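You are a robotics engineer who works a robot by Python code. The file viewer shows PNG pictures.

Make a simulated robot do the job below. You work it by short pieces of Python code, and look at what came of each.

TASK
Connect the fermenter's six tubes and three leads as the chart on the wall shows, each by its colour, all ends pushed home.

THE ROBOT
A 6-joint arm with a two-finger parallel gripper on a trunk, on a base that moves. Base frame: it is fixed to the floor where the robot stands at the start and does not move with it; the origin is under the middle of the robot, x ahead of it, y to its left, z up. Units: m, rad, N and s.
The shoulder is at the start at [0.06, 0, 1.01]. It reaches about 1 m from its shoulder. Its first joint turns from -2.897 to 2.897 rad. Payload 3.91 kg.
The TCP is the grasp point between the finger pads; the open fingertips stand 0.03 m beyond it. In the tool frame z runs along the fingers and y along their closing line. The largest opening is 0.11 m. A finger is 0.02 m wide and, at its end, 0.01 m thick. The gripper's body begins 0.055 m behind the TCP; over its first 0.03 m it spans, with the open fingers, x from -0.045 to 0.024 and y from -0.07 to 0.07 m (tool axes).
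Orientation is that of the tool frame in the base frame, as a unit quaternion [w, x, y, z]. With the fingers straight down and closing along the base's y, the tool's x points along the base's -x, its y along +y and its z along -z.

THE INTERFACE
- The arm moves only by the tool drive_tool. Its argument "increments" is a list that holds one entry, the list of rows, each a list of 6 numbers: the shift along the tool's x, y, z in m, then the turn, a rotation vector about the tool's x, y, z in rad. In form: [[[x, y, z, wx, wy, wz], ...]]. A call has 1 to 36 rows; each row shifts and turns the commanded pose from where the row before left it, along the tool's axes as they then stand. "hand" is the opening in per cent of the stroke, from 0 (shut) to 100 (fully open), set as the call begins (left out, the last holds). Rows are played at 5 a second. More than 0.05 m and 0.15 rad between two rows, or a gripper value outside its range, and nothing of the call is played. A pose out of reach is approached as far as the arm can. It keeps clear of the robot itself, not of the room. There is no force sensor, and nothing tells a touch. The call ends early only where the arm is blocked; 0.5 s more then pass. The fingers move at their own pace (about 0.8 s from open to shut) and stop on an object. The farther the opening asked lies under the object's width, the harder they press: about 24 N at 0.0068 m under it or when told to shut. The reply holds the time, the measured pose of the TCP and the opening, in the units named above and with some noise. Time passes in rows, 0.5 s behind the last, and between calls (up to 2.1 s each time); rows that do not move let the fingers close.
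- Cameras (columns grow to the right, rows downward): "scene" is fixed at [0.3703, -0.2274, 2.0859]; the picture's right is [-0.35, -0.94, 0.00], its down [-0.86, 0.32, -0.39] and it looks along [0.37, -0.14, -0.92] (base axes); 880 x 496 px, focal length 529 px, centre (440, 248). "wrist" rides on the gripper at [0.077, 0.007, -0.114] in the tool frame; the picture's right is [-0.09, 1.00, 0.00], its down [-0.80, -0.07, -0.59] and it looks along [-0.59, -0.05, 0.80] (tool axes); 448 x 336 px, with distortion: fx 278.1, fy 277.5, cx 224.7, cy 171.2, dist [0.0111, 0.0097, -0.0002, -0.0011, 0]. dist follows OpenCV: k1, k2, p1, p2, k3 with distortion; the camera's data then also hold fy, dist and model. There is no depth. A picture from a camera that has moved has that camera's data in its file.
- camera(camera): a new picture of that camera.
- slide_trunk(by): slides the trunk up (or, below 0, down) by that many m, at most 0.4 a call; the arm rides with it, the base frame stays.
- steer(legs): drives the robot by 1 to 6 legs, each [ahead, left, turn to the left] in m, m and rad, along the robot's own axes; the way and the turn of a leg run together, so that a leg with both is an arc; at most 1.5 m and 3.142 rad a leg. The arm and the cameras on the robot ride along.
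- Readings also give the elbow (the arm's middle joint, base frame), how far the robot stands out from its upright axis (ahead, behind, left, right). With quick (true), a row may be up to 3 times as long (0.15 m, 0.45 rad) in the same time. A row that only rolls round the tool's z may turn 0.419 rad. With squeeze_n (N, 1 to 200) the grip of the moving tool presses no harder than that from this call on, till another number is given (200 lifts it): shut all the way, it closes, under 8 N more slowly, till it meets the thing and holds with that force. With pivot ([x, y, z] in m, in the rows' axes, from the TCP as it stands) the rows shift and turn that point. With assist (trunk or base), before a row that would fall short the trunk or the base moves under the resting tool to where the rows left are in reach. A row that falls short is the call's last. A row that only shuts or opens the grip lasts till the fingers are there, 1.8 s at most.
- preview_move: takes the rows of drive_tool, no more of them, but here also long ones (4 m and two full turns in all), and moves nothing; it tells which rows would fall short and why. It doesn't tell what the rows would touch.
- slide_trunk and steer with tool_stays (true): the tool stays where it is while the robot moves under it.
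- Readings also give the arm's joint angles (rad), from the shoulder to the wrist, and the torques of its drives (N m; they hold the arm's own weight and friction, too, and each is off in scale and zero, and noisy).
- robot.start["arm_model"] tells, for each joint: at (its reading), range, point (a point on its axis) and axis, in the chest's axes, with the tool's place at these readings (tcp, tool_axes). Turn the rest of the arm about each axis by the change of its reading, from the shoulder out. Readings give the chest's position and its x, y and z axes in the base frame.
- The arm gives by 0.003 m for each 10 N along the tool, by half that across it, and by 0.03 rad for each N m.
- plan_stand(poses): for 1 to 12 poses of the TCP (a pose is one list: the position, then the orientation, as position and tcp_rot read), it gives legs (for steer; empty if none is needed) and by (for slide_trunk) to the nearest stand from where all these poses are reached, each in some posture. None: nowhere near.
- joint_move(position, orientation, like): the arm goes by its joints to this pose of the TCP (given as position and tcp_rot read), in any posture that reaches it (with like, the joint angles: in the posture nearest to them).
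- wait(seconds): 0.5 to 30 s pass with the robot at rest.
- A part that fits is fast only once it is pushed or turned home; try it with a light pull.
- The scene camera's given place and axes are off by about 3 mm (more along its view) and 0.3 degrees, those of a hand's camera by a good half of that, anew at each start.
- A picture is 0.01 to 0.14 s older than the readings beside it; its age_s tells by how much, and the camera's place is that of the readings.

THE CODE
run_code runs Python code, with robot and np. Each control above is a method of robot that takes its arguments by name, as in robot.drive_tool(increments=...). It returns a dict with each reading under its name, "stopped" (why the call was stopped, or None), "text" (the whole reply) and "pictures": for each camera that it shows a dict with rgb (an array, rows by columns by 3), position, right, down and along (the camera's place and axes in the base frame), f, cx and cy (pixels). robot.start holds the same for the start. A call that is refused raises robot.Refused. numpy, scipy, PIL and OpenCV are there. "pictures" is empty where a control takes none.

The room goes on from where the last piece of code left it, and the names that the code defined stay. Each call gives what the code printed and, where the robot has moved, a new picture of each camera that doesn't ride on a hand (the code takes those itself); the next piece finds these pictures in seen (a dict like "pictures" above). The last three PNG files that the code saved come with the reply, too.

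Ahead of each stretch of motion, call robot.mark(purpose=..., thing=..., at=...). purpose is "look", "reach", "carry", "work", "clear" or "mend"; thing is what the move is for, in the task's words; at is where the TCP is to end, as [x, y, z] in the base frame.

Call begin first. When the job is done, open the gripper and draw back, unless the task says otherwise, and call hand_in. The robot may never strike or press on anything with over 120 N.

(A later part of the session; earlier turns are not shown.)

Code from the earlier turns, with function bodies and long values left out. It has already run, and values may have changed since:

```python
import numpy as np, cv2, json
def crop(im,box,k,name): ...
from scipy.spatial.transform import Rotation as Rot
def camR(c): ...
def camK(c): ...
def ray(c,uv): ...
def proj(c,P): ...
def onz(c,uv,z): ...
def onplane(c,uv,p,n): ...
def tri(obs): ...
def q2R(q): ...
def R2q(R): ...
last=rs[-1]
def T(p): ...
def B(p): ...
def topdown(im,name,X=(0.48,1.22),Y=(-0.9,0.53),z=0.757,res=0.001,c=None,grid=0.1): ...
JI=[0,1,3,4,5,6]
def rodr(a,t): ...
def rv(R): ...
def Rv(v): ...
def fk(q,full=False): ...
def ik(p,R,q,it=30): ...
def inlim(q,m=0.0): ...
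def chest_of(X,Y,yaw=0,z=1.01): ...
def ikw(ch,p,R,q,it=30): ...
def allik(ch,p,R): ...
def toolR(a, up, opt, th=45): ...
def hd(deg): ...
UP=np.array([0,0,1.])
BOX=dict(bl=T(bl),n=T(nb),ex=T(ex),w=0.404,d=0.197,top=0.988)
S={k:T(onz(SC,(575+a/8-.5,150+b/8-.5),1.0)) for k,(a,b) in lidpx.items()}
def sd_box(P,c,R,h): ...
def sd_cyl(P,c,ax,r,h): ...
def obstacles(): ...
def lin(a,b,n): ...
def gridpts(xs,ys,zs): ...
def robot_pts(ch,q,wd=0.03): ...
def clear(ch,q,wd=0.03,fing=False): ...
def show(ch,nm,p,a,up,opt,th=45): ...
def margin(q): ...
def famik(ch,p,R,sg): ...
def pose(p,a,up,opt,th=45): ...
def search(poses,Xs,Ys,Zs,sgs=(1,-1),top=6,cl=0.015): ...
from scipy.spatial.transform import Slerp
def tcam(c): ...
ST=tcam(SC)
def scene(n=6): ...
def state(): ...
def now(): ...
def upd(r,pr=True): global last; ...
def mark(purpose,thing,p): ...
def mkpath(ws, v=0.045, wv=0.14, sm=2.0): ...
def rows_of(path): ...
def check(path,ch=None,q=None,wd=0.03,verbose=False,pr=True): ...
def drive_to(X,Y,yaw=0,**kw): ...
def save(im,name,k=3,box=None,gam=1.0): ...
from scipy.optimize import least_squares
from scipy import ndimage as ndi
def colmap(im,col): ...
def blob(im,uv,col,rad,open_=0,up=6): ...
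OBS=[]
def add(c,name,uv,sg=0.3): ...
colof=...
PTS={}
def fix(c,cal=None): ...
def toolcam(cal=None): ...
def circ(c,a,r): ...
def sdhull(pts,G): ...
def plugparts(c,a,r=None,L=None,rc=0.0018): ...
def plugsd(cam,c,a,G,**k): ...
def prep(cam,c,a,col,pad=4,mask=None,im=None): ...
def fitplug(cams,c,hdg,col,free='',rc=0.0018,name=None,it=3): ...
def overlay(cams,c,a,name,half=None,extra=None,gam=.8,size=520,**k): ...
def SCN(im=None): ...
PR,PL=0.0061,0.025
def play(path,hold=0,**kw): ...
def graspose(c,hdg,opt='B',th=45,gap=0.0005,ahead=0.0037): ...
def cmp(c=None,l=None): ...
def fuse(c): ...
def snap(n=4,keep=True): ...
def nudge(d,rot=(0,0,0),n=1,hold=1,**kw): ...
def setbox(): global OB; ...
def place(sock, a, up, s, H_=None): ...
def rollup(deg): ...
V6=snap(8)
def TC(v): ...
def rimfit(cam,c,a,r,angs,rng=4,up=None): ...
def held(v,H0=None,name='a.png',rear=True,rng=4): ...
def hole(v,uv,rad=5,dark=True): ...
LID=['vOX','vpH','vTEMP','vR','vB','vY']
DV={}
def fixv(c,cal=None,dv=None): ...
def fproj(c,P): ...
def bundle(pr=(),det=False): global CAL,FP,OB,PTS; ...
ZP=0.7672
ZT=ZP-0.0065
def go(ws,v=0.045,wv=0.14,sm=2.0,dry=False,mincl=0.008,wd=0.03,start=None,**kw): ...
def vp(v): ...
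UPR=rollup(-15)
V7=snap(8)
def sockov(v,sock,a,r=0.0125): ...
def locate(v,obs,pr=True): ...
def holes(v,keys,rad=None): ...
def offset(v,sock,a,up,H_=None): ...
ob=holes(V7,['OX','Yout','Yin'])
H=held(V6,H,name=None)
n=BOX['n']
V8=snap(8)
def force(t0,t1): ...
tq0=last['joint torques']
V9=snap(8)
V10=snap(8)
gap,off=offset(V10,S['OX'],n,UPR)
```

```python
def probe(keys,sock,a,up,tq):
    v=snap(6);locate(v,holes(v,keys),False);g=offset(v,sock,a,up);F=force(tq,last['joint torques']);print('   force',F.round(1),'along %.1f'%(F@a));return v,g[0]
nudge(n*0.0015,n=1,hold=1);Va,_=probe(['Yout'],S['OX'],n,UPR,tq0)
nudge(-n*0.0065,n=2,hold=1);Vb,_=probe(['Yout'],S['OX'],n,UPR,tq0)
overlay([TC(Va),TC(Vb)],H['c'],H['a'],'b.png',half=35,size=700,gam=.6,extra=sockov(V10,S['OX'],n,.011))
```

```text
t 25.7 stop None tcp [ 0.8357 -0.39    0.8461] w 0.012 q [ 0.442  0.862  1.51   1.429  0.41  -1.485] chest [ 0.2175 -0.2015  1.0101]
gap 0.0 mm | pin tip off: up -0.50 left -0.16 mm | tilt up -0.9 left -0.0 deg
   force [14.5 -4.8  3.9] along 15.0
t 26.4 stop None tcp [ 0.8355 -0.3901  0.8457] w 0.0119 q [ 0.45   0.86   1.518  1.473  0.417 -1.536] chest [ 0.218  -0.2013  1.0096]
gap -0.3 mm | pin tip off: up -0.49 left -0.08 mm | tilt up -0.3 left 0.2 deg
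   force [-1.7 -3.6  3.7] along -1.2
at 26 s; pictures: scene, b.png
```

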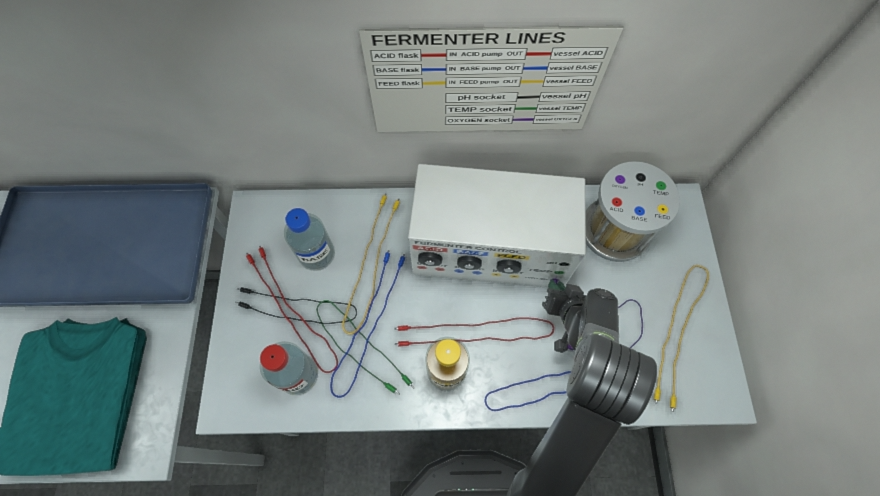

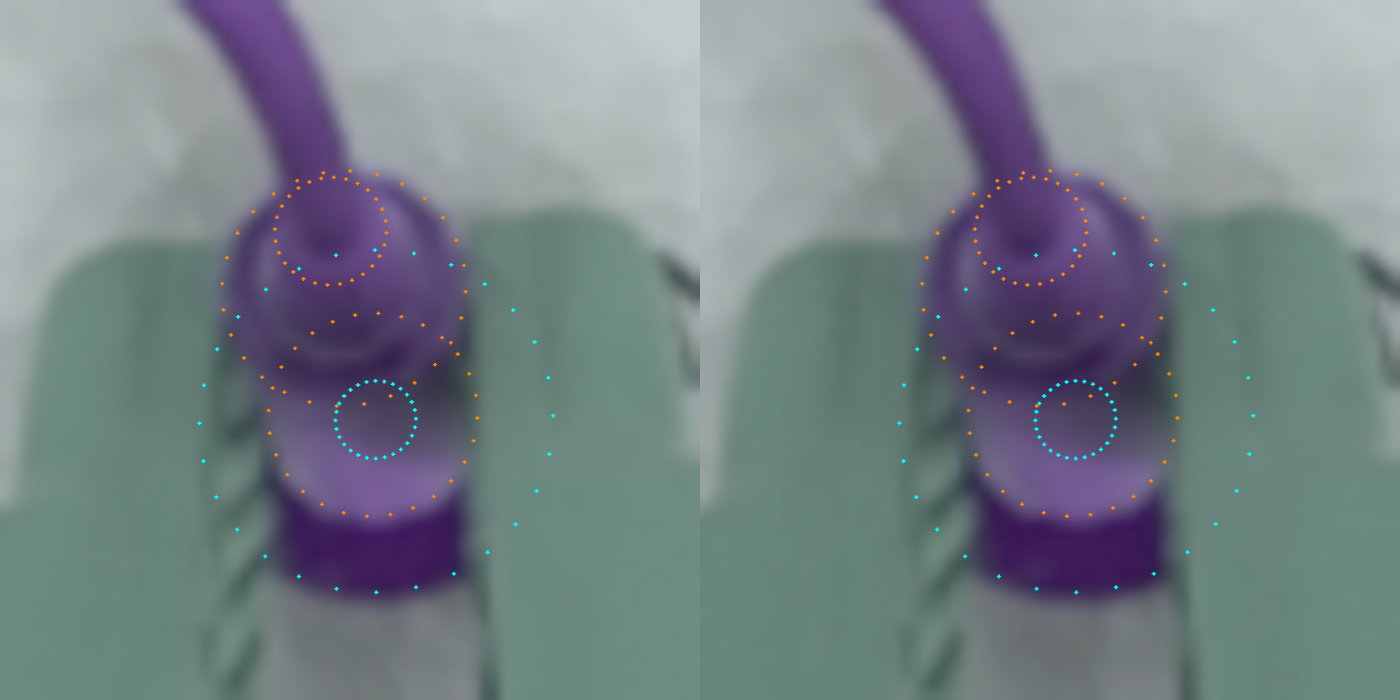

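```python
nudge(-n*0.002,n=1,hold=2);Vb,_=probe(['Yout'],S['OX'],n,UPR,tq0);print(last['joint torques'])
overlay([TC(Va),TC(Vb)],H['c'],H['a'],'b.png',half=35,size=700,gam=.6,extra=sockov(V10,S['OX'],n,.011))
```

```text
t 27.3 stop None tcp [ 0.8342 -0.3906  0.8456] w 0.0119 q [ 0.454  0.86   1.524  1.501  0.417 -1.566] chest [ 0.2186 -0.2016  1.0096]
gap 0.2 mm | pin tip off: up -0.53 left -0.10 mm | tilt up 0.1 left 0.1 deg
   force [-9.3 -1.   4.3] along -9.1
[2.39, -21.49, 0.22, -1.93, -0.39, 0.08, 0.05]
at 27 s; pictures: scene, b.png
```

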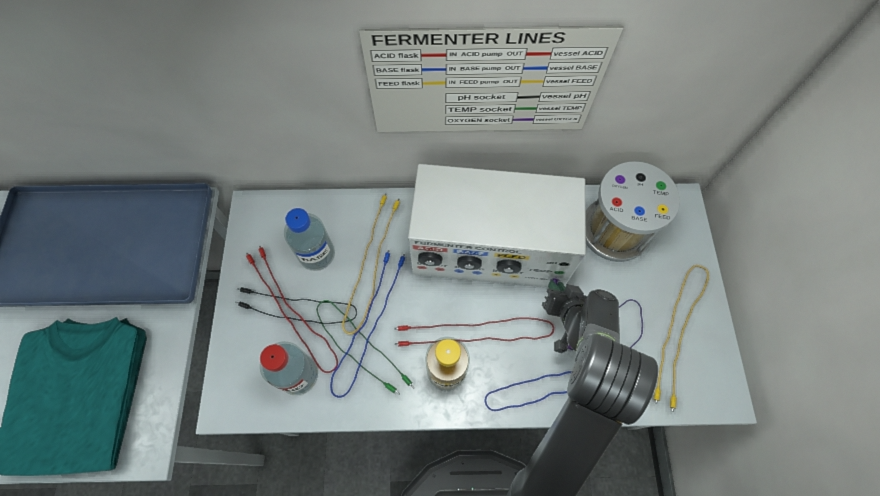

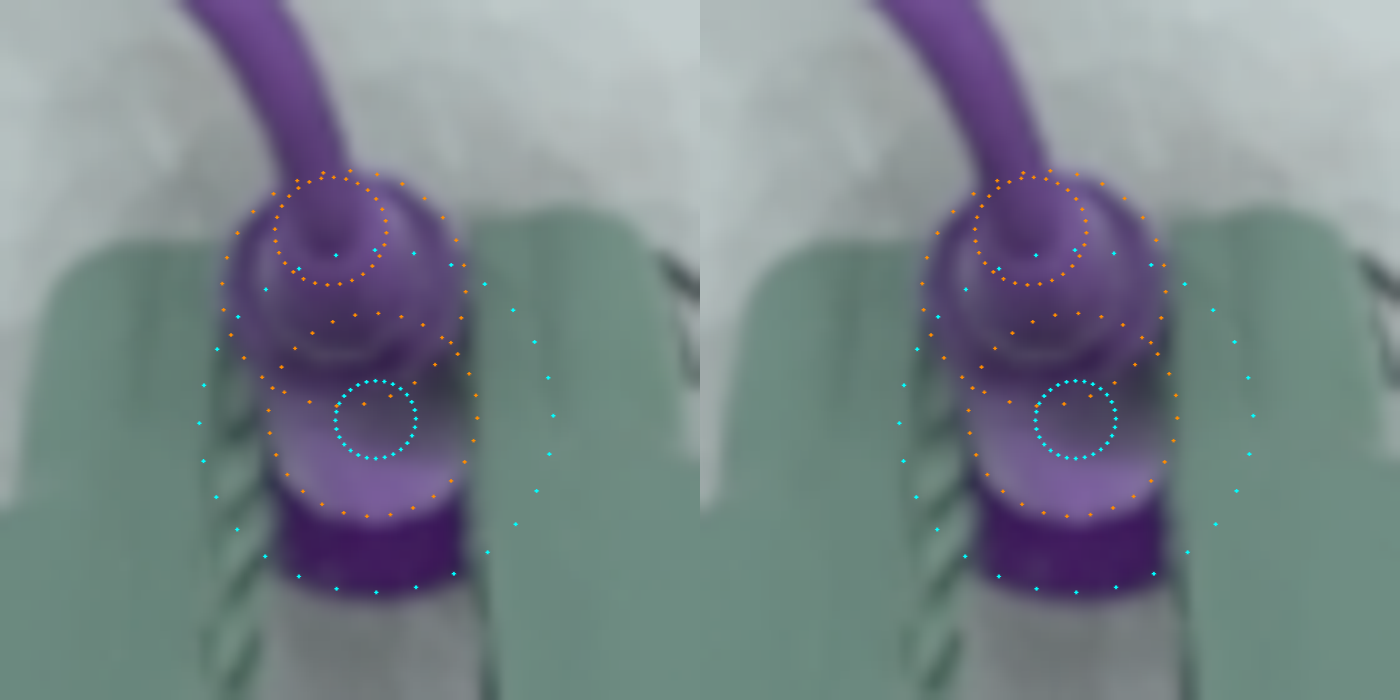

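```python
p_,R_=now()
mark('clear','purple lead',p_-0.04*R_[:,2])
nudge(n*0.002,n=1,hold=2,hand=25)
pg,Rg=graspose([0.71,-0.43,ZP],78);hov=pg-0.10*Rg[:,2]
mark('reach','purple lead, other end',hov)
p_,R_=now()
go([(p_-0.055*R_[:,2]+UP*.01,R_,0.025),(hov+UP*.03+np.array([.02,.02,0]),Slerp([0,1],Rot.from_matrix([R_,Rg]))(0.75).as_matrix()),(hov,Rg)],hold=2)
V=snap(8);save(V['rgb'],'a.png',3);sc=scene();save(sc,'b.png',6,(480,240,740,420))
```

```text
t 28.1 stop None tcp [ 0.8326 -0.3926  0.8461] w 0.0274 q [ 0.456  0.862  1.522  1.492  0.421 -1.559] chest [ 0.2173 -0.2019  1.0102]
rows 16 ok True minJ6 0.42 dq [0.05 0.05 0.06 0.07 0.12 0.09] clear (0.045, 'body/box', 0) with fingers (0.01, 'fing/box', 0) end [ 0.78  1.02  1.12  0.64  1.51 -2.36]
t 31.7 stop None tcp [ 0.692  -0.517   0.8595] w 0.0274 q [ 0.777  1.023  1.126  0.644  1.504 -2.36 ] chest [ 0.2162 -0.2035  1.0111]
  err mm [ 0.8  1.4 -0.3] mrad [ 3.8 -2.4 -3.7]
at 32 s; pictures: scene, a.png, b.png
```

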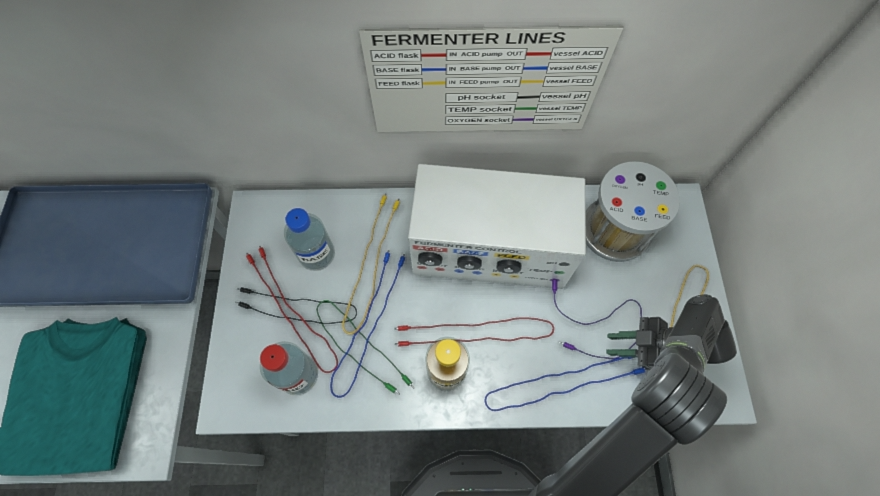

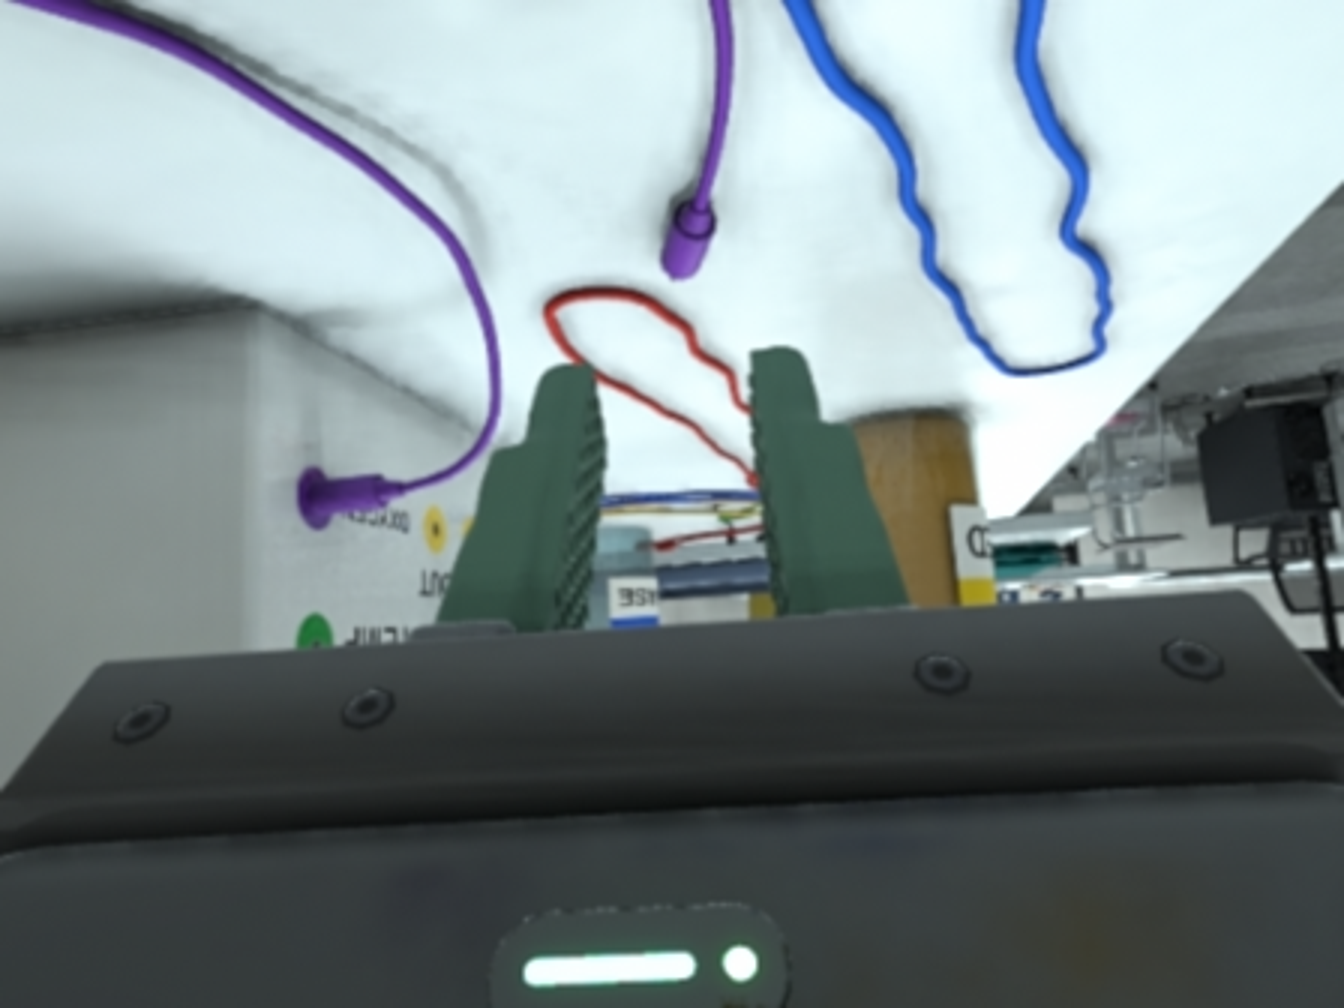

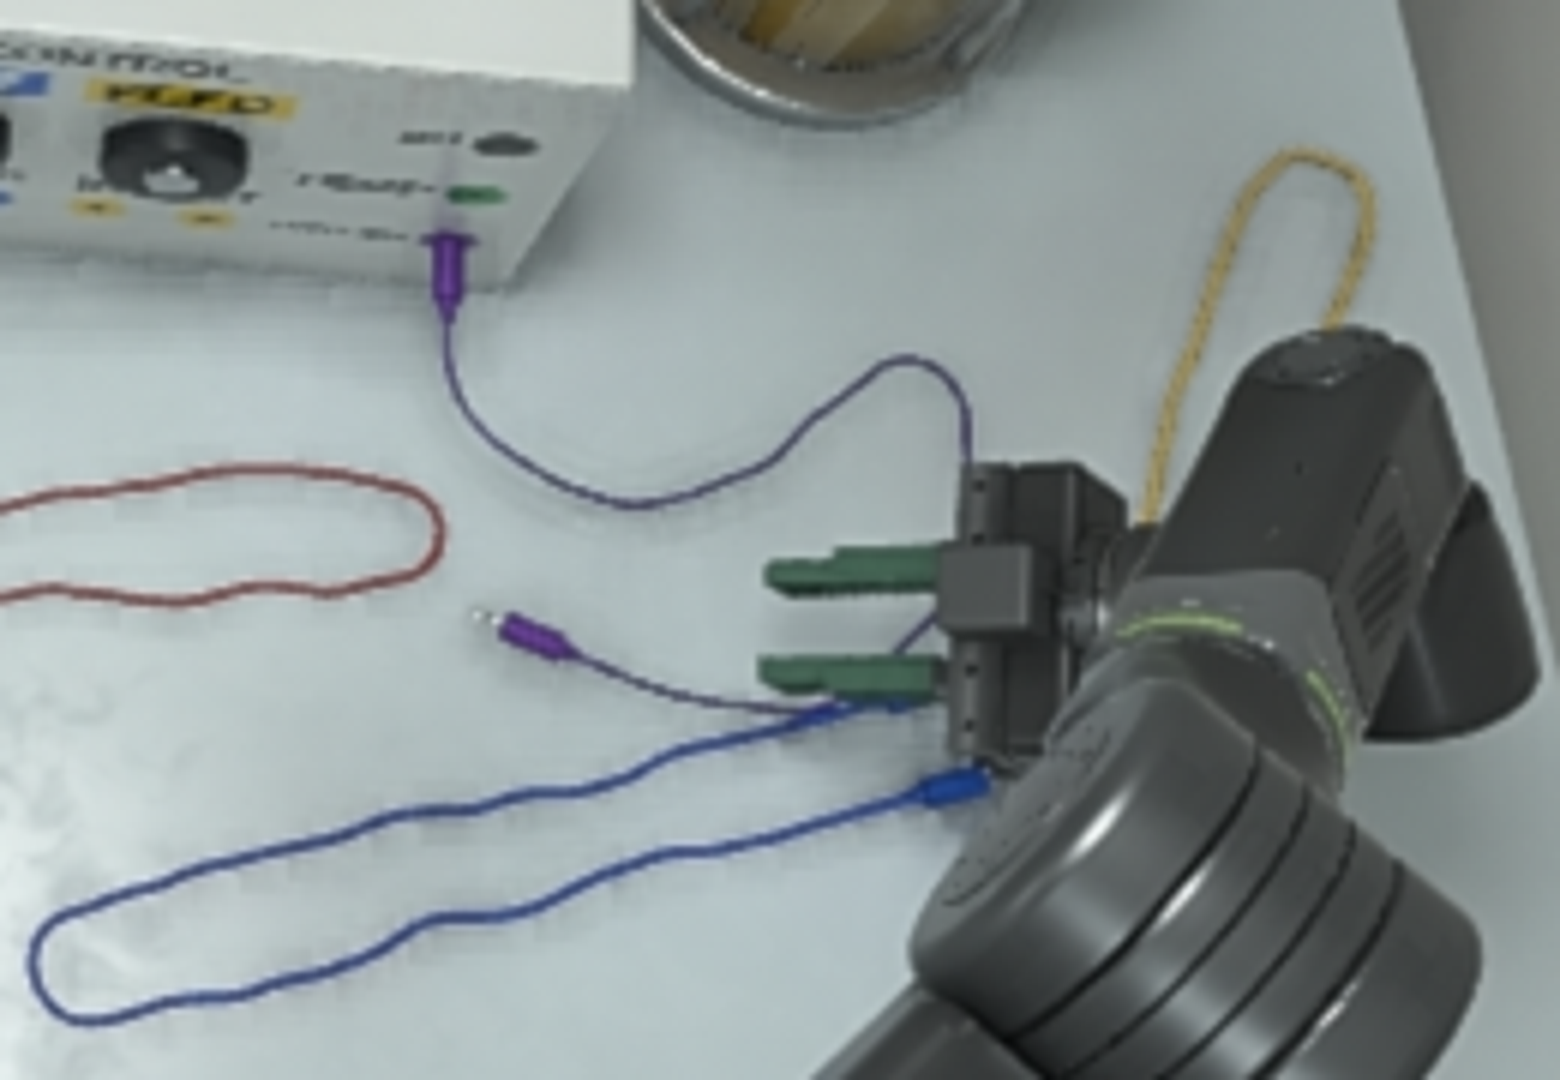

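```python
def aim(v,c,hdg,col,rc=0.0018,name='a.png',sc=None,extra=()):
    SS=SCN(sc);c,h1=fitplug([SS],np.r_[c[:2],ZP],hdg,col,rc=rc)
    c2,h2=fitplug([fixv(v)],c,h1,col,rc=rc);uv=proj(fixv(v),c2)
    locate(v,[(c,uv)]+list(extra));h=(h1+2*h2)/3
    overlay([fixv(v),SS],c,hd(h),name,rc=rc);return c,h
c,h=aim(V,onz(fix(ST),(480+535/6,240+636/6),ZP),65,'P',sc=sc)
pg,Rg=graspose(c,h)
Hn=dict(c=Rg.T@(c-pg),a=Rg.T@hd(h))
ch,q=state();_,qs,_=check(mkpath([now(),(pg,Rg)]))
for yaw in (110,125,140,160):
    up=hd(yaw);via=place(S['vOX']+up*.03,-UP,up,0.085,Hn);fin=place(S['vOX'],-UP,up,0,Hn)
    Rm=Slerp([0,1],Rot.from_matrix([Rg,via[1]]))(0.5).as_matrix()
    check(mkpath([(pg,Rg),(pg+UP*.06,Rg),(np.array([0.82,-0.5,1.07]),Rm),via,fin],v=.03),ch,qs[-1],wd=.012)
```

```text
plug [ 0.711  -0.4185  0.7672] hdg 65.5 r,L [0.0065 0.025 ] pitch 0.0 rms 0.120
plug [ 0.711  -0.4167  0.7672] hdg 66.3 r,L [0.0065 0.025 ] pitch 0.0 rms 0.113
locate [ 0.2 -0.4 -0.6 -0.5 -0.1 -0.2] res [-0.02 -0.03]
rows 5 ok True minJ6 1.16 dq [0.03 0.01 0.08 0.06 0.11 0.01] clear (0.035, 'cam/table', 4) with fingers (0.001, 'fing/table', 4) end [ 0.69  1.05  1.36  0.83  1.16 -2.37]
rows 23 ok True minJ6 1.14 dq [0.05 0.07 0.1  0.11 0.05 0.05] clear (0.043, 'cam/table', 0) with fingers (0.004, 'fing/vessel', 22) end [ 0.15  1.16  0.52 -0.75  1.14 -1.87]
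rows 23 ok True minJ6 0.87 dq [0.05 0.06 0.05 0.11 0.04 0.04] clear (0.041, 'body/vessel', 22) with fingers (0.004, 'fing/vessel', 22) end [ 0.19  1.05  0.73 -0.7   0.87 -2.05]
rows 23 ok True minJ6 0.67 dq [0.04 0.06 0.05 0.1  0.06 0.04] clear (0.039, 'body/vessel', 22) with fingers (0.004, 'fing/vessel', 22) end [ 0.23  0.98  0.83 -0.54  0.67 -2.36]
rows 24 ok False minJ6 0.59 dq [0.03 0.06 0.04 0.06 0.07 0.08] clear (0.039, 'body/vessel', 23) with fingers (0.004, 'fing/vessel', 23) end [ 0.3   0.95  0.81 -0.06  0.59 -3.06]
at 32 s; pictures: a.png
```

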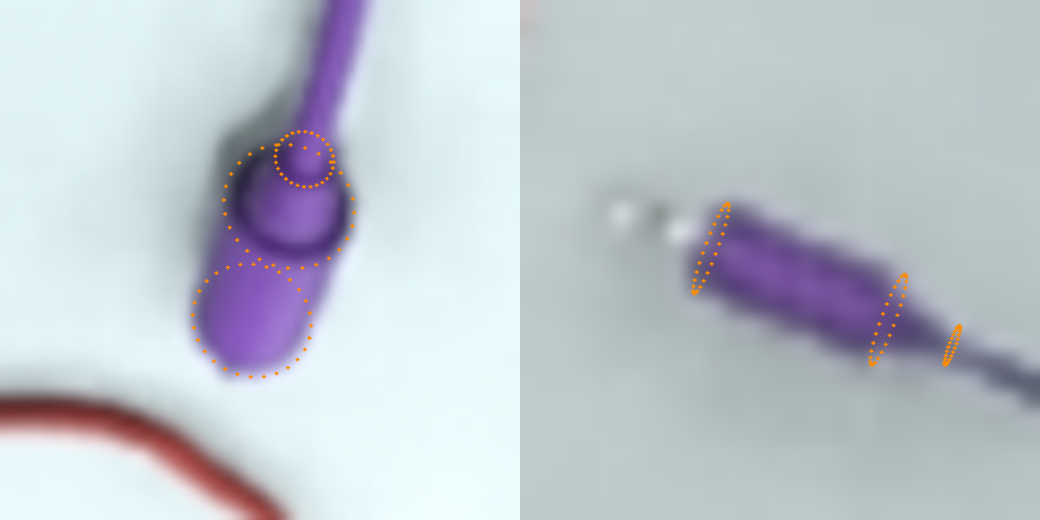

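```python
def pick(v,c,h,thing,th=45,gap=0.0006,pre=(),opt='B'):
    global H,VG
    pg,Rg=graspose(c,h,opt,th,gap=gap);mark('reach',thing,pg)
    go(list(pre)+[(pg-hd(h)*.008+UP*.013,Rg,0.03),(pg,Rg,0.01)],hold=2,start=vp(v))
    VG=snap(6);Hn=dict(c=Rg.T@(c-pg),a=Rg.T@hd(h));Ho=held(VG,Hn,name='a.png',rng=6)
    d=Rg@(Ho['c']-Hn['c']);print('plug is off by (mm)',(d*1000).round(2));return Hn,Ho,d
def shut(Hn,d,lower=0.0005):
    global H,VG
    d=np.array(d)-UP*lower
    nudge(d if np.linalg.norm(d)>0.0004 else [0,0,0],hold=4,hand=0)
    VG=snap(6);H=held(VG,Hn,name='b.png');return H
Hn,Ho,d=pick(V,c,h,'purple lead, other end')
```

```text
rows 7 ok True minJ6 1.16 dq [0.02 0.01 0.07 0.05 0.09 0.01] clear (0.035, 'cam/table', 6) with fingers (0.001, 'fing/table', 6) end [ 0.69  1.05  1.36  0.83  1.16 -2.37]
t 33.6 stop None tcp [ 0.704  -0.437   0.7909] w 0.0274 q [ 0.689  1.045  1.356  0.824  1.166 -2.36 ] chest [ 0.2163 -0.2032  1.0111]
  err mm [ 0.2 -0.4  1.1] mrad [-6.8  3.7  7.7]
front shift up 1.62 y -2.16 | rear up -0.68 y 0.52 mm
held {'c': array([ 0.0017, -0.0013,  0.0293]), 'a': array([-0.7689,  0.    ,  0.6394])} angle to z -50.3
plug is off by (mm) [ 1.17 -0.47  0.48]
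at 34 s; pictures: scene, a.png
```

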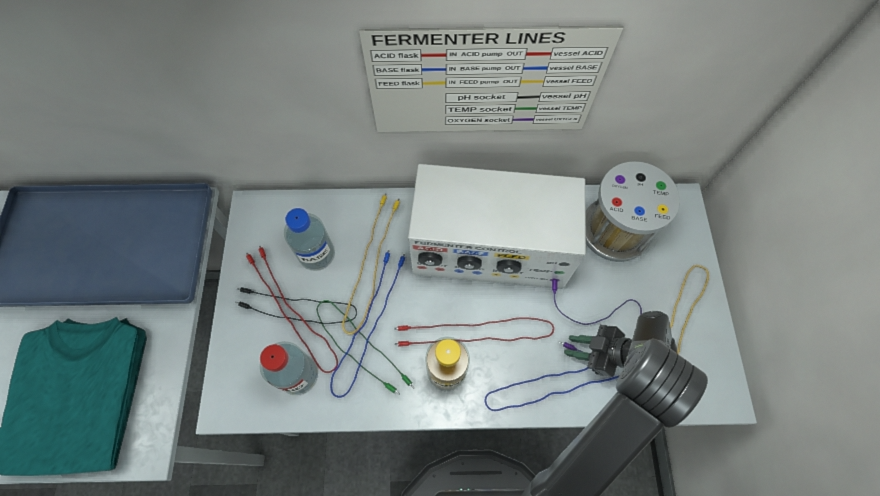

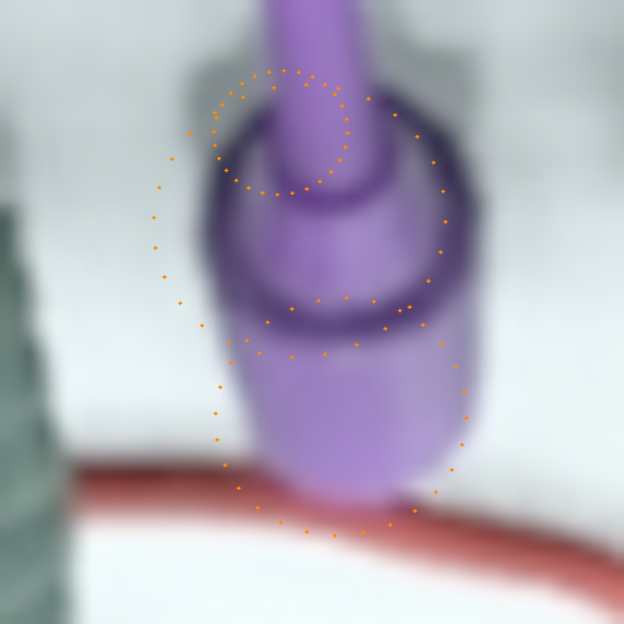

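```python
shut(Hn,Rg@np.array([0,0.0005,0])-UP*0.0007,0.0004)
```

```text
t 34.7 stop None tcp [ 0.7022 -0.4361  0.7915] w 0.012 q [ 0.695  1.044  1.361  0.831  1.164 -2.374] chest [ 0.2162 -0.2032  1.0111]
front shift up 1.74 y -1.54 | rear up -0.67 y -0.12 mm
held {'c': array([ 0.0016, -0.0011,  0.0293]), 'a': array([-0.7717,  0.    ,  0.636 ])} angle to z -50.5
at 35 s; pictures: scene, b.png
```

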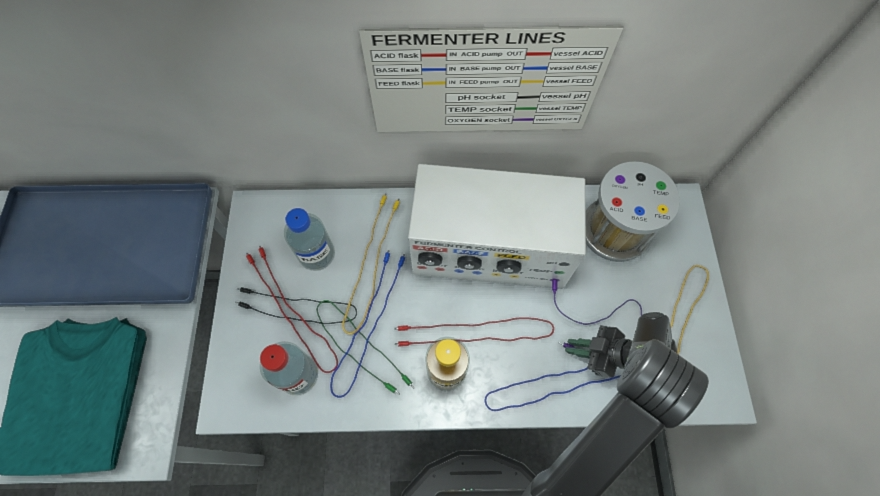

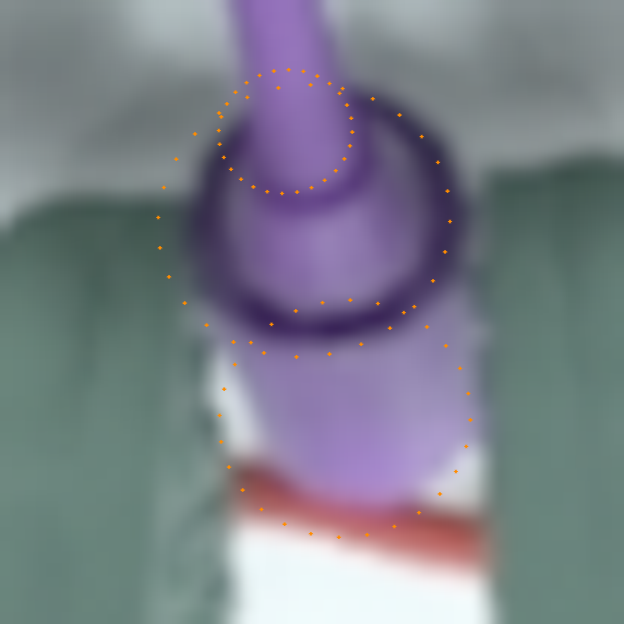

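```python
H=dict(c=Hn['c']+Rg.T@(-UP*0.0007),a=Hn['a'])
up=hd(125);via=place(S['vOX']+up*.035,-UP,up,0.075)
p_,R_=now();Rm=Slerp([0,1],Rot.from_matrix([R_,via[1]]))(0.55).as_matrix()
mark('carry','purple lead to the vessel OXYGEN port',via[0])
go([(p_+UP*.05,R_,.02),(np.array([0.83,-0.51,1.075]),Rm),via],v=.033,wv=.12,sm=3,wd=.012,hold=2)
V=snap(8);save(V['rgb'],'a.png',3);sc=scene();save(sc,'b.png',6,(480,140,740,360));H2=held(V,name='c.png')
```

```text
rows 21 ok True minJ6 0.98 dq [0.05 0.05 0.05 0.11 0.04 0.04] clear (0.04, 'cam/table', 0) with fingers (0.006, 'fing/table', 0) end [ 0.15  0.93  0.75 -0.67  0.98 -2.09]
t 40.2 stop None tcp [ 1.0166 -0.4752  1.115 ] w 0.0119 q [ 0.15   0.93   0.738 -0.66   0.983 -2.096] chest [ 0.2172 -0.2014  1.0088]
  err mm [ 2.6  0.5 -2.1] mrad [ 2.5  1.5 -4.3]
front shift up 0.27 y 0.11 | rear up 0.39 y 0.03 mm
held {'c': array([0.0023, 0.0001, 0.0299]), 'a': array([-0.7036,  0.    ,  0.7106])} angle to z -44.7
at 40 s; pictures: scene, a.png, b.png, c.png
```

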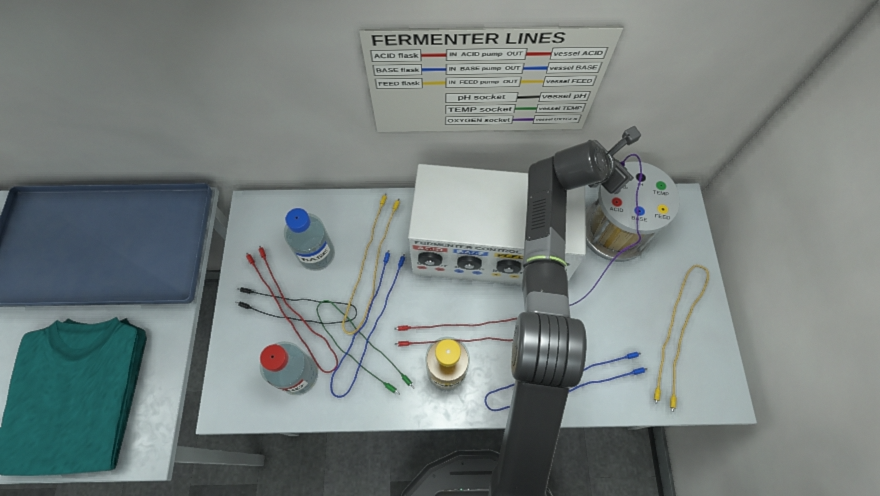

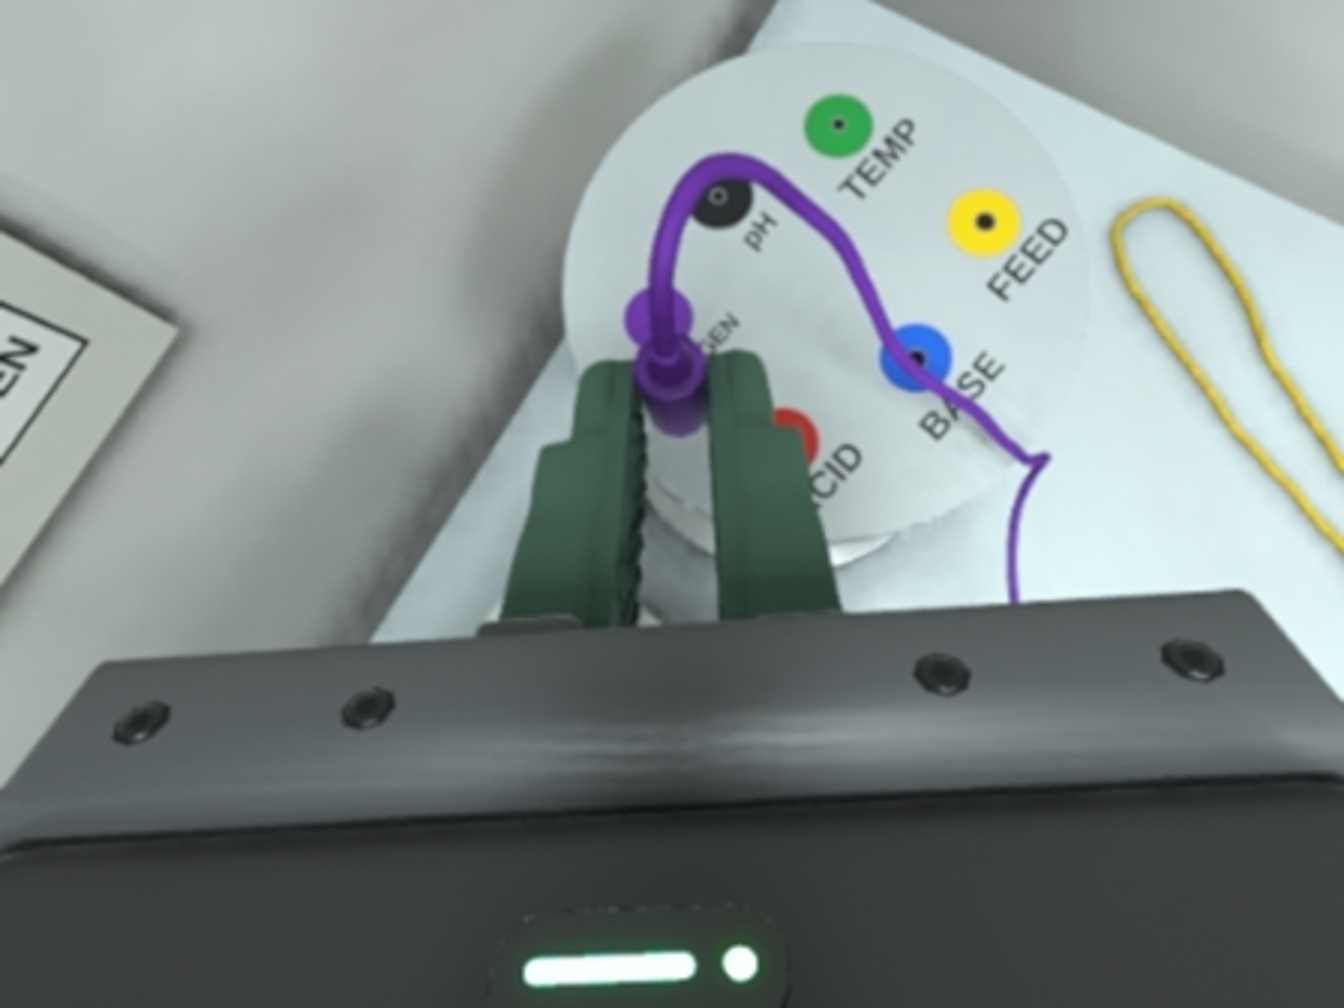

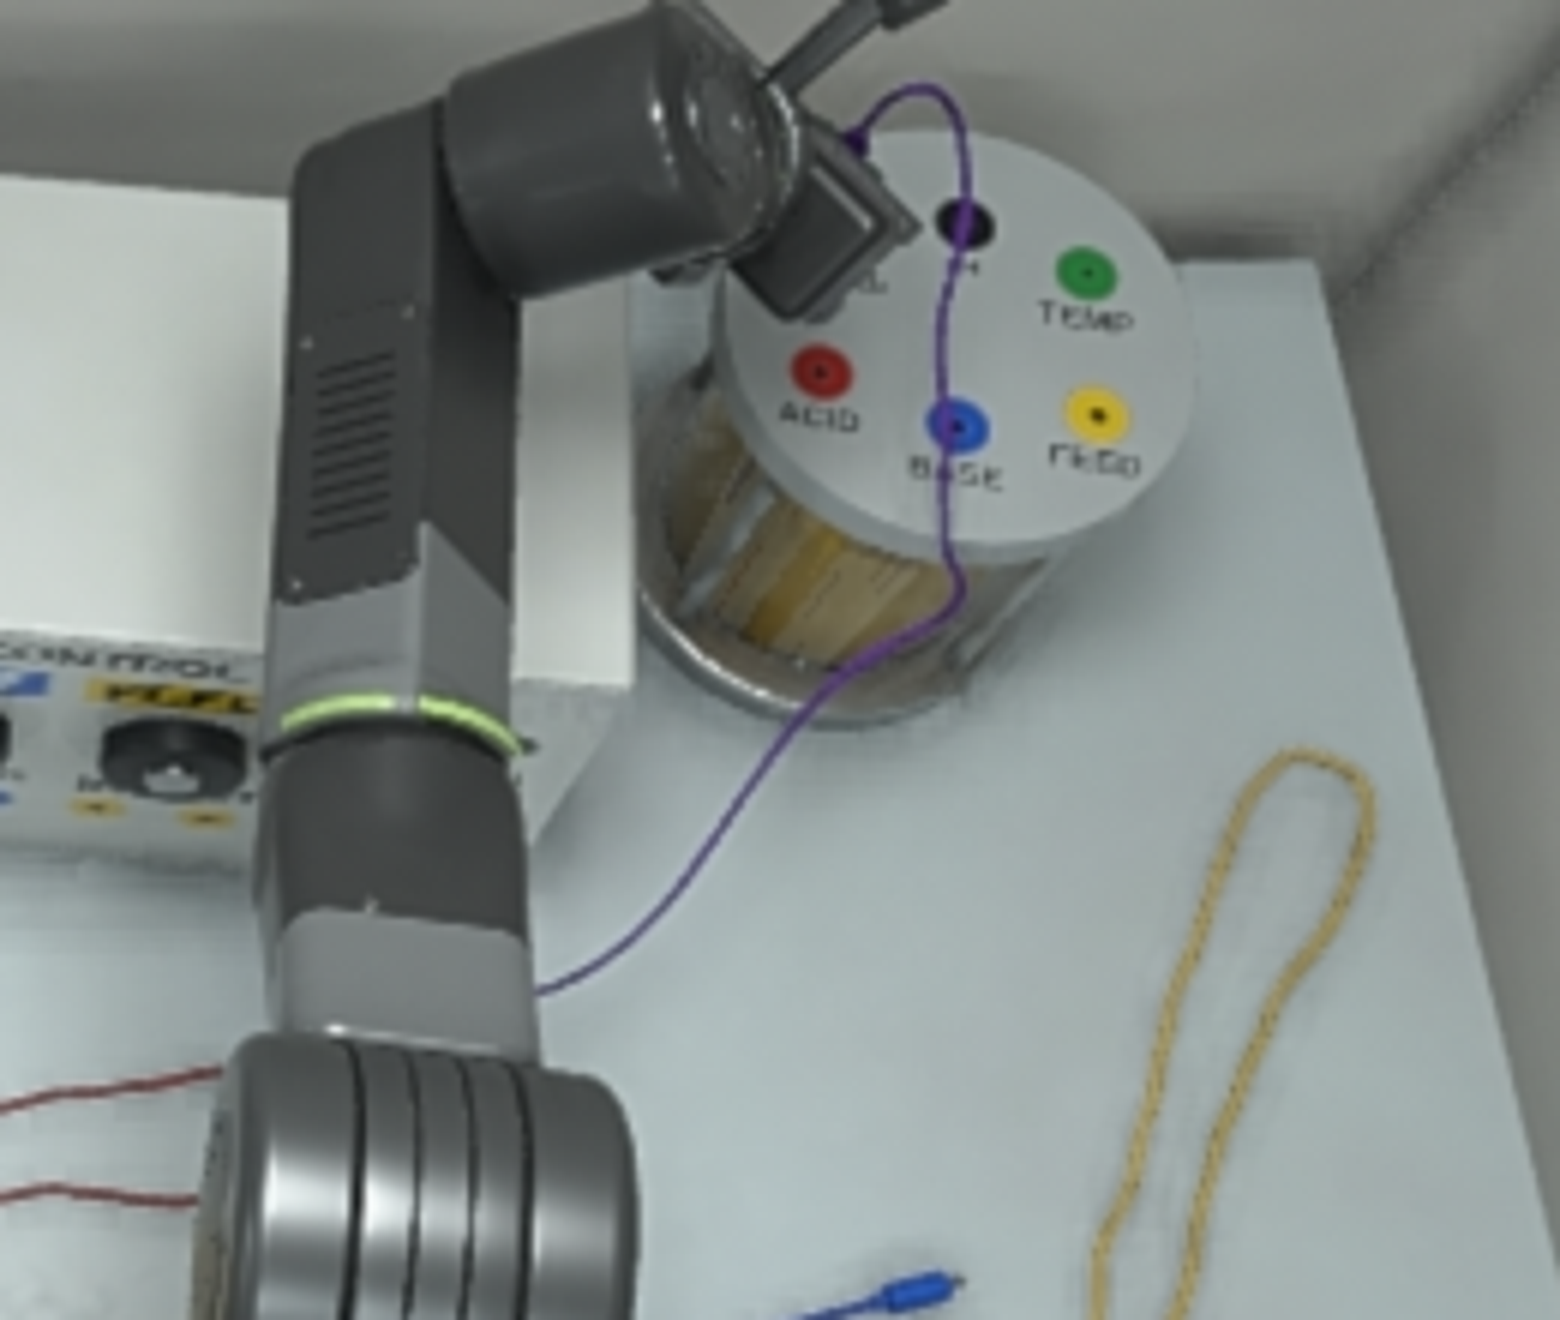

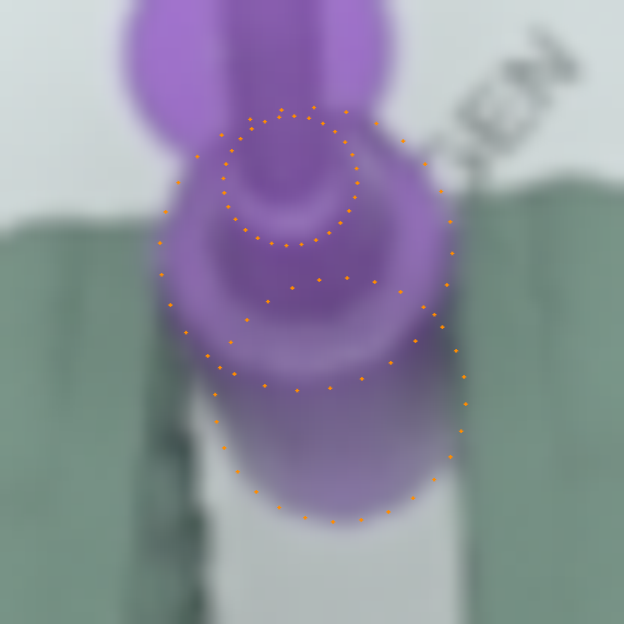

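```python
def disc(v,uv,col,r_m=0.0115,axis=UP,P=None,rng=5):
    # centre of a coloured disc from its rim, robust to partial cover
    cam=fixv(v);m=colmap(v['rgb'],col);gx=ndi.gaussian_filter(m,.7,order=(0,1));gy=ndi.gaussian_filter(m,.7,order=(1,0))
    Pc=np.r_[circ(P,axis,r_m),circ(P,Rv(np.array(axis)*.11)@axis,r_m)];c0=proj(cam,P);E=proj(cam,Pc)-c0;N=E/np.linalg.norm(E,axis=1)[:,None];best=None
    D=np.stack(np.meshgrid(np.arange(-rng,rng+.01,.1),np.arange(-rng,rng+.01,.1)),-1).reshape(-1,2)+uv
    for k in (0.94,0.97,1,1.03,1.06):
        Q=(k*E[None]+D[:,None]).astype(np.float32);g=-(cv2.remap(gx,Q[...,0],Q[...,1],cv2.INTER_CUBIC)*N[None,:,0]+cv2.remap(gy,Q[...,0],Q[...,1],cv2.INTER_CUBIC)*N[None,:,1])
        s=np.maximum(g,0).mean(1)
        if best is None or s.max()>best[0]: best=(s.max(),D[s.argmax()],k)
    return best[1]
VL=V
add(V,'vTEMP',hole(V,np.array((838,124))/3-.33,4),.15);add(V,'vY',hole(V,np.array((985,221))/3-.33,7),.15);add(V,'vpH',np.array((717.5,195.5))/3-.5,.3)
for k,uv in {'vOX':(658,319),'vB':(915,357),'vTEMP':(838,124),'vY':(985,221)}.items():
    u=disc(V,np.array(uv)/3-.33,colof[k],P=S[k]);print(k,u,proj(fixv(V),S[k]))
    if k in('vOX','vB'): add(V,k,u,.3)
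print([o[2] for o in OBS[-5:]])
bundle(LID);H=held(V,H2,name=None)
```

```text
vOX [219.3033 106.7033] [230.755  119.5324]
vB [304.67 118.87] [331.7317 135.2681]
vTEMP [279.0033  41.5033] [300.2087  44.6897]
vY [327.2033  73.8367] [357.7034  82.2823]
[array([279.0771,  40.9779]), array([327.9439,  73.4527]), array([238.6667,  64.6667]), array([219.3033, 106.7033]), array([304.67, 118.87])]
cal [ 0.8 -1.1 -0.4 -1.6 -2.2 -0.3 -1.1  0.3 -1.7 -3.2  1.4  1.1] cost 15.7 box yaw -6.94 outliers [] last dv [-0.3 -0.1 -0.2  0.2  0.2 -0.4]
vOX [ 1.076  -0.5423  0.9616] [1.2 0.9 2.1]
vpH [ 1.0822 -0.5943  0.9616] [1.2 1.2 2.1]
vTEMP [ 1.0576 -0.6399  0.9616] [1.1 1.3 2.1]
vR [ 1.0148 -0.5254  0.9616] [1.2 1.2 2.1]
vB [ 0.9901 -0.5757  0.9616] [0.9 1.  2.1]
vY [ 0.9934 -0.6321  0.9616] [0.9 1.3 2.1]
front shift up -0.00 y 0.08 | rear up 0.11 y 0.02 mm
held {'c': array([0.0023, 0.0001, 0.0298]), 'a': array([-0.7006,  0.    ,  0.7136])} angle to z -44.5
at 40 s; pictures: none, as the robot has not moved
```

```python
SF=fix(ST);n=BOX['n']
tl=onplane(SF,(400+68/8-.5,225+102/8-.5),S['OX'],n);tr=onplane(SF,(400+1482/8-.5,225+238/8-.5),S['OX'],n);zt=(tl[2]+tr[2])/2
b1=onz(SF,(418,164),zt);b2=onz(SF,(584.5,178),zt);print(tl,tr,b1,b2,(b1-tl)@n,(b2-tr)@n,(tl-S['Rin'])@BOX['ex'],(tr-S['Rin'])@BOX['ex'])
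print('wall X via chart corner',tri([(SF,(350+1160/5-.5,15+570/5-.5)),(fixv(VL),(178/3-.5,331/3-.5))]))
print('table far right',onz(SF,(699.3,183.3),ZT))
def setbox():
    P=np.array([PTS[k] for k in ('Rin','Rout','Bin','Bout','Yin','Yout')])
    e=np.linalg.svd((P-P.mean(0))[:,:2])[2][0];e=e*np.sign(e[1]);BOX['ex']=np.r_[e,0];BOX['n']=np.r_[e[1],-e[0],0]
    BOX['bl']=P[0]+BOX['ex']*0.026;BOX['top']=zt;BOX['d']=0.197;BOX['w']=0.402
setbox();WALLX=1.185;WALLY=-0.86;OB=obstacles()
p_,R_=now()
for yaw in (125,135,145,155,165):
    up=hd(yaw);check(mkpath([(p_,R_),place(S['vOX'],-UP,up,0.034),place(S['vOX'],-UP,up,0)],v=.02),wd=.012)
```

```text
[ 0.9113 -0.0278  1.0051] [ 0.8636 -0.4195  1.0019] [ 1.103  -0.0509  1.0035] [ 1.0568 -0.4432  1.0035] 0.19311451406711988 0.19465288163720448 0.024758258902217993 -0.36983868875778686
wall X via chart corner (array([ 1.1912, -0.451 ,  1.0106]), [array([-0.05,  0.2 ]), array([-0.48, -0.4 ])])
table far right [ 1.1745 -0.8502  0.7607]
rows 10 ok True minJ6 0.88 dq [0.01 0.04 0.04 0.01 0.02 0.02] clear (-0.002, 'body/box', 9) with fingers (-0.002, 'body/box', 9) end [ 0.21  1.18  0.58 -0.67  0.88 -2.09]
rows 10 ok True minJ6 0.73 dq [0.01 0.03 0.02 0.02 0.04 0.04] clear (-0.002, 'body/box', 9) with fingers (-0.002, 'body/box', 9) end [ 0.23  1.13  0.67 -0.58  0.73 -2.28]
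rows 10 ok True minJ6 0.63 dq [0.02 0.03 0.02 0.06 0.06 0.1 ] clear (-0.002, 'body/box', 9) with fingers (-0.002, 'body/box', 9) end [ 0.26  1.1   0.71 -0.41  0.63 -2.55]
rows 10 ok True minJ6 0.59 dq [0.02 0.03 0.03 0.11 0.08 0.16] clear (-0.002, 'body/box', 9) with fingers (-0.002, 'body/box', 9) end [ 0.3   1.08  0.7  -0.17  0.59 -2.91]
rows 10 ok False minJ6 0.63 dq [0.03 0.03 0.05 0.16 0.09 0.24] clear (0.005, 'body/box', 8) with fingers (0.004, 'fing/vessel', 9) end [ 0.34  1.08  0.66  0.1   0.63 -3.28]
at 40 s; pictures: none, as the robot has not moved
```

```python
BODY=np.r_[gridpts(np.linspace(-.026,.025,3),np.linspace(-.073,.073,9),[-.055,-.085,-.125]),gridpts([-.045],[-.022,0,.022],[-.055,-.09]),gridpts([-.036],[-.047,.047],[-.055,-.09])]
up=hd(150);aL=-UP*np.cos(.03)-up*np.sin(.03)
so=place(S['vOX']+UP*.034,aL,up,0);fin=place(S['vOX'],aL,up,0)
check(mkpath([vp(V),so,fin],v=.02),wd=.012)
mark('carry','purple lead to the vessel OXYGEN port',so[0])
go([so],v=.02,wv=.08,wd=.012,hold=2,start=vp(V))
V=snap(8);save(V['rgb'],'a.png',3)
overlay([TC(V)],H['c'],H['a'],'b.png',half=45,size=900,gam=.6,extra=sockov(V,S['vOX'],UP,.0115))
```

```text
rows 10 ok True minJ6 0.54 dq [0.02 0.02 0.02 0.08 0.08 0.12] clear (0.009, 'body/box', 9) with fingers (0.004, 'fing/vessel', 9) end [ 0.28  1.08  0.75 -0.34  0.54 -2.68]
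rows 8 ok True minJ6 0.61 dq [0.02 0.02 0.02 0.08 0.08 0.13] clear (0.038, 'body/box', 7) with fingers (0.038, 'body/box', 7) end [ 0.28  1.05  0.71 -0.3   0.61 -2.72]
t 42.3 stop None tcp [ 1.0558 -0.5323  1.0255] w 0.0119 q [ 0.281  1.047  0.721 -0.312  0.6   -2.717] chest [ 0.2173 -0.2017  1.0088]
  err mm [-0.8 -2.3 -1.5] mrad [-5.7 -1.9 -0.8]
at 42 s; pictures: scene, a.png, b.png
```

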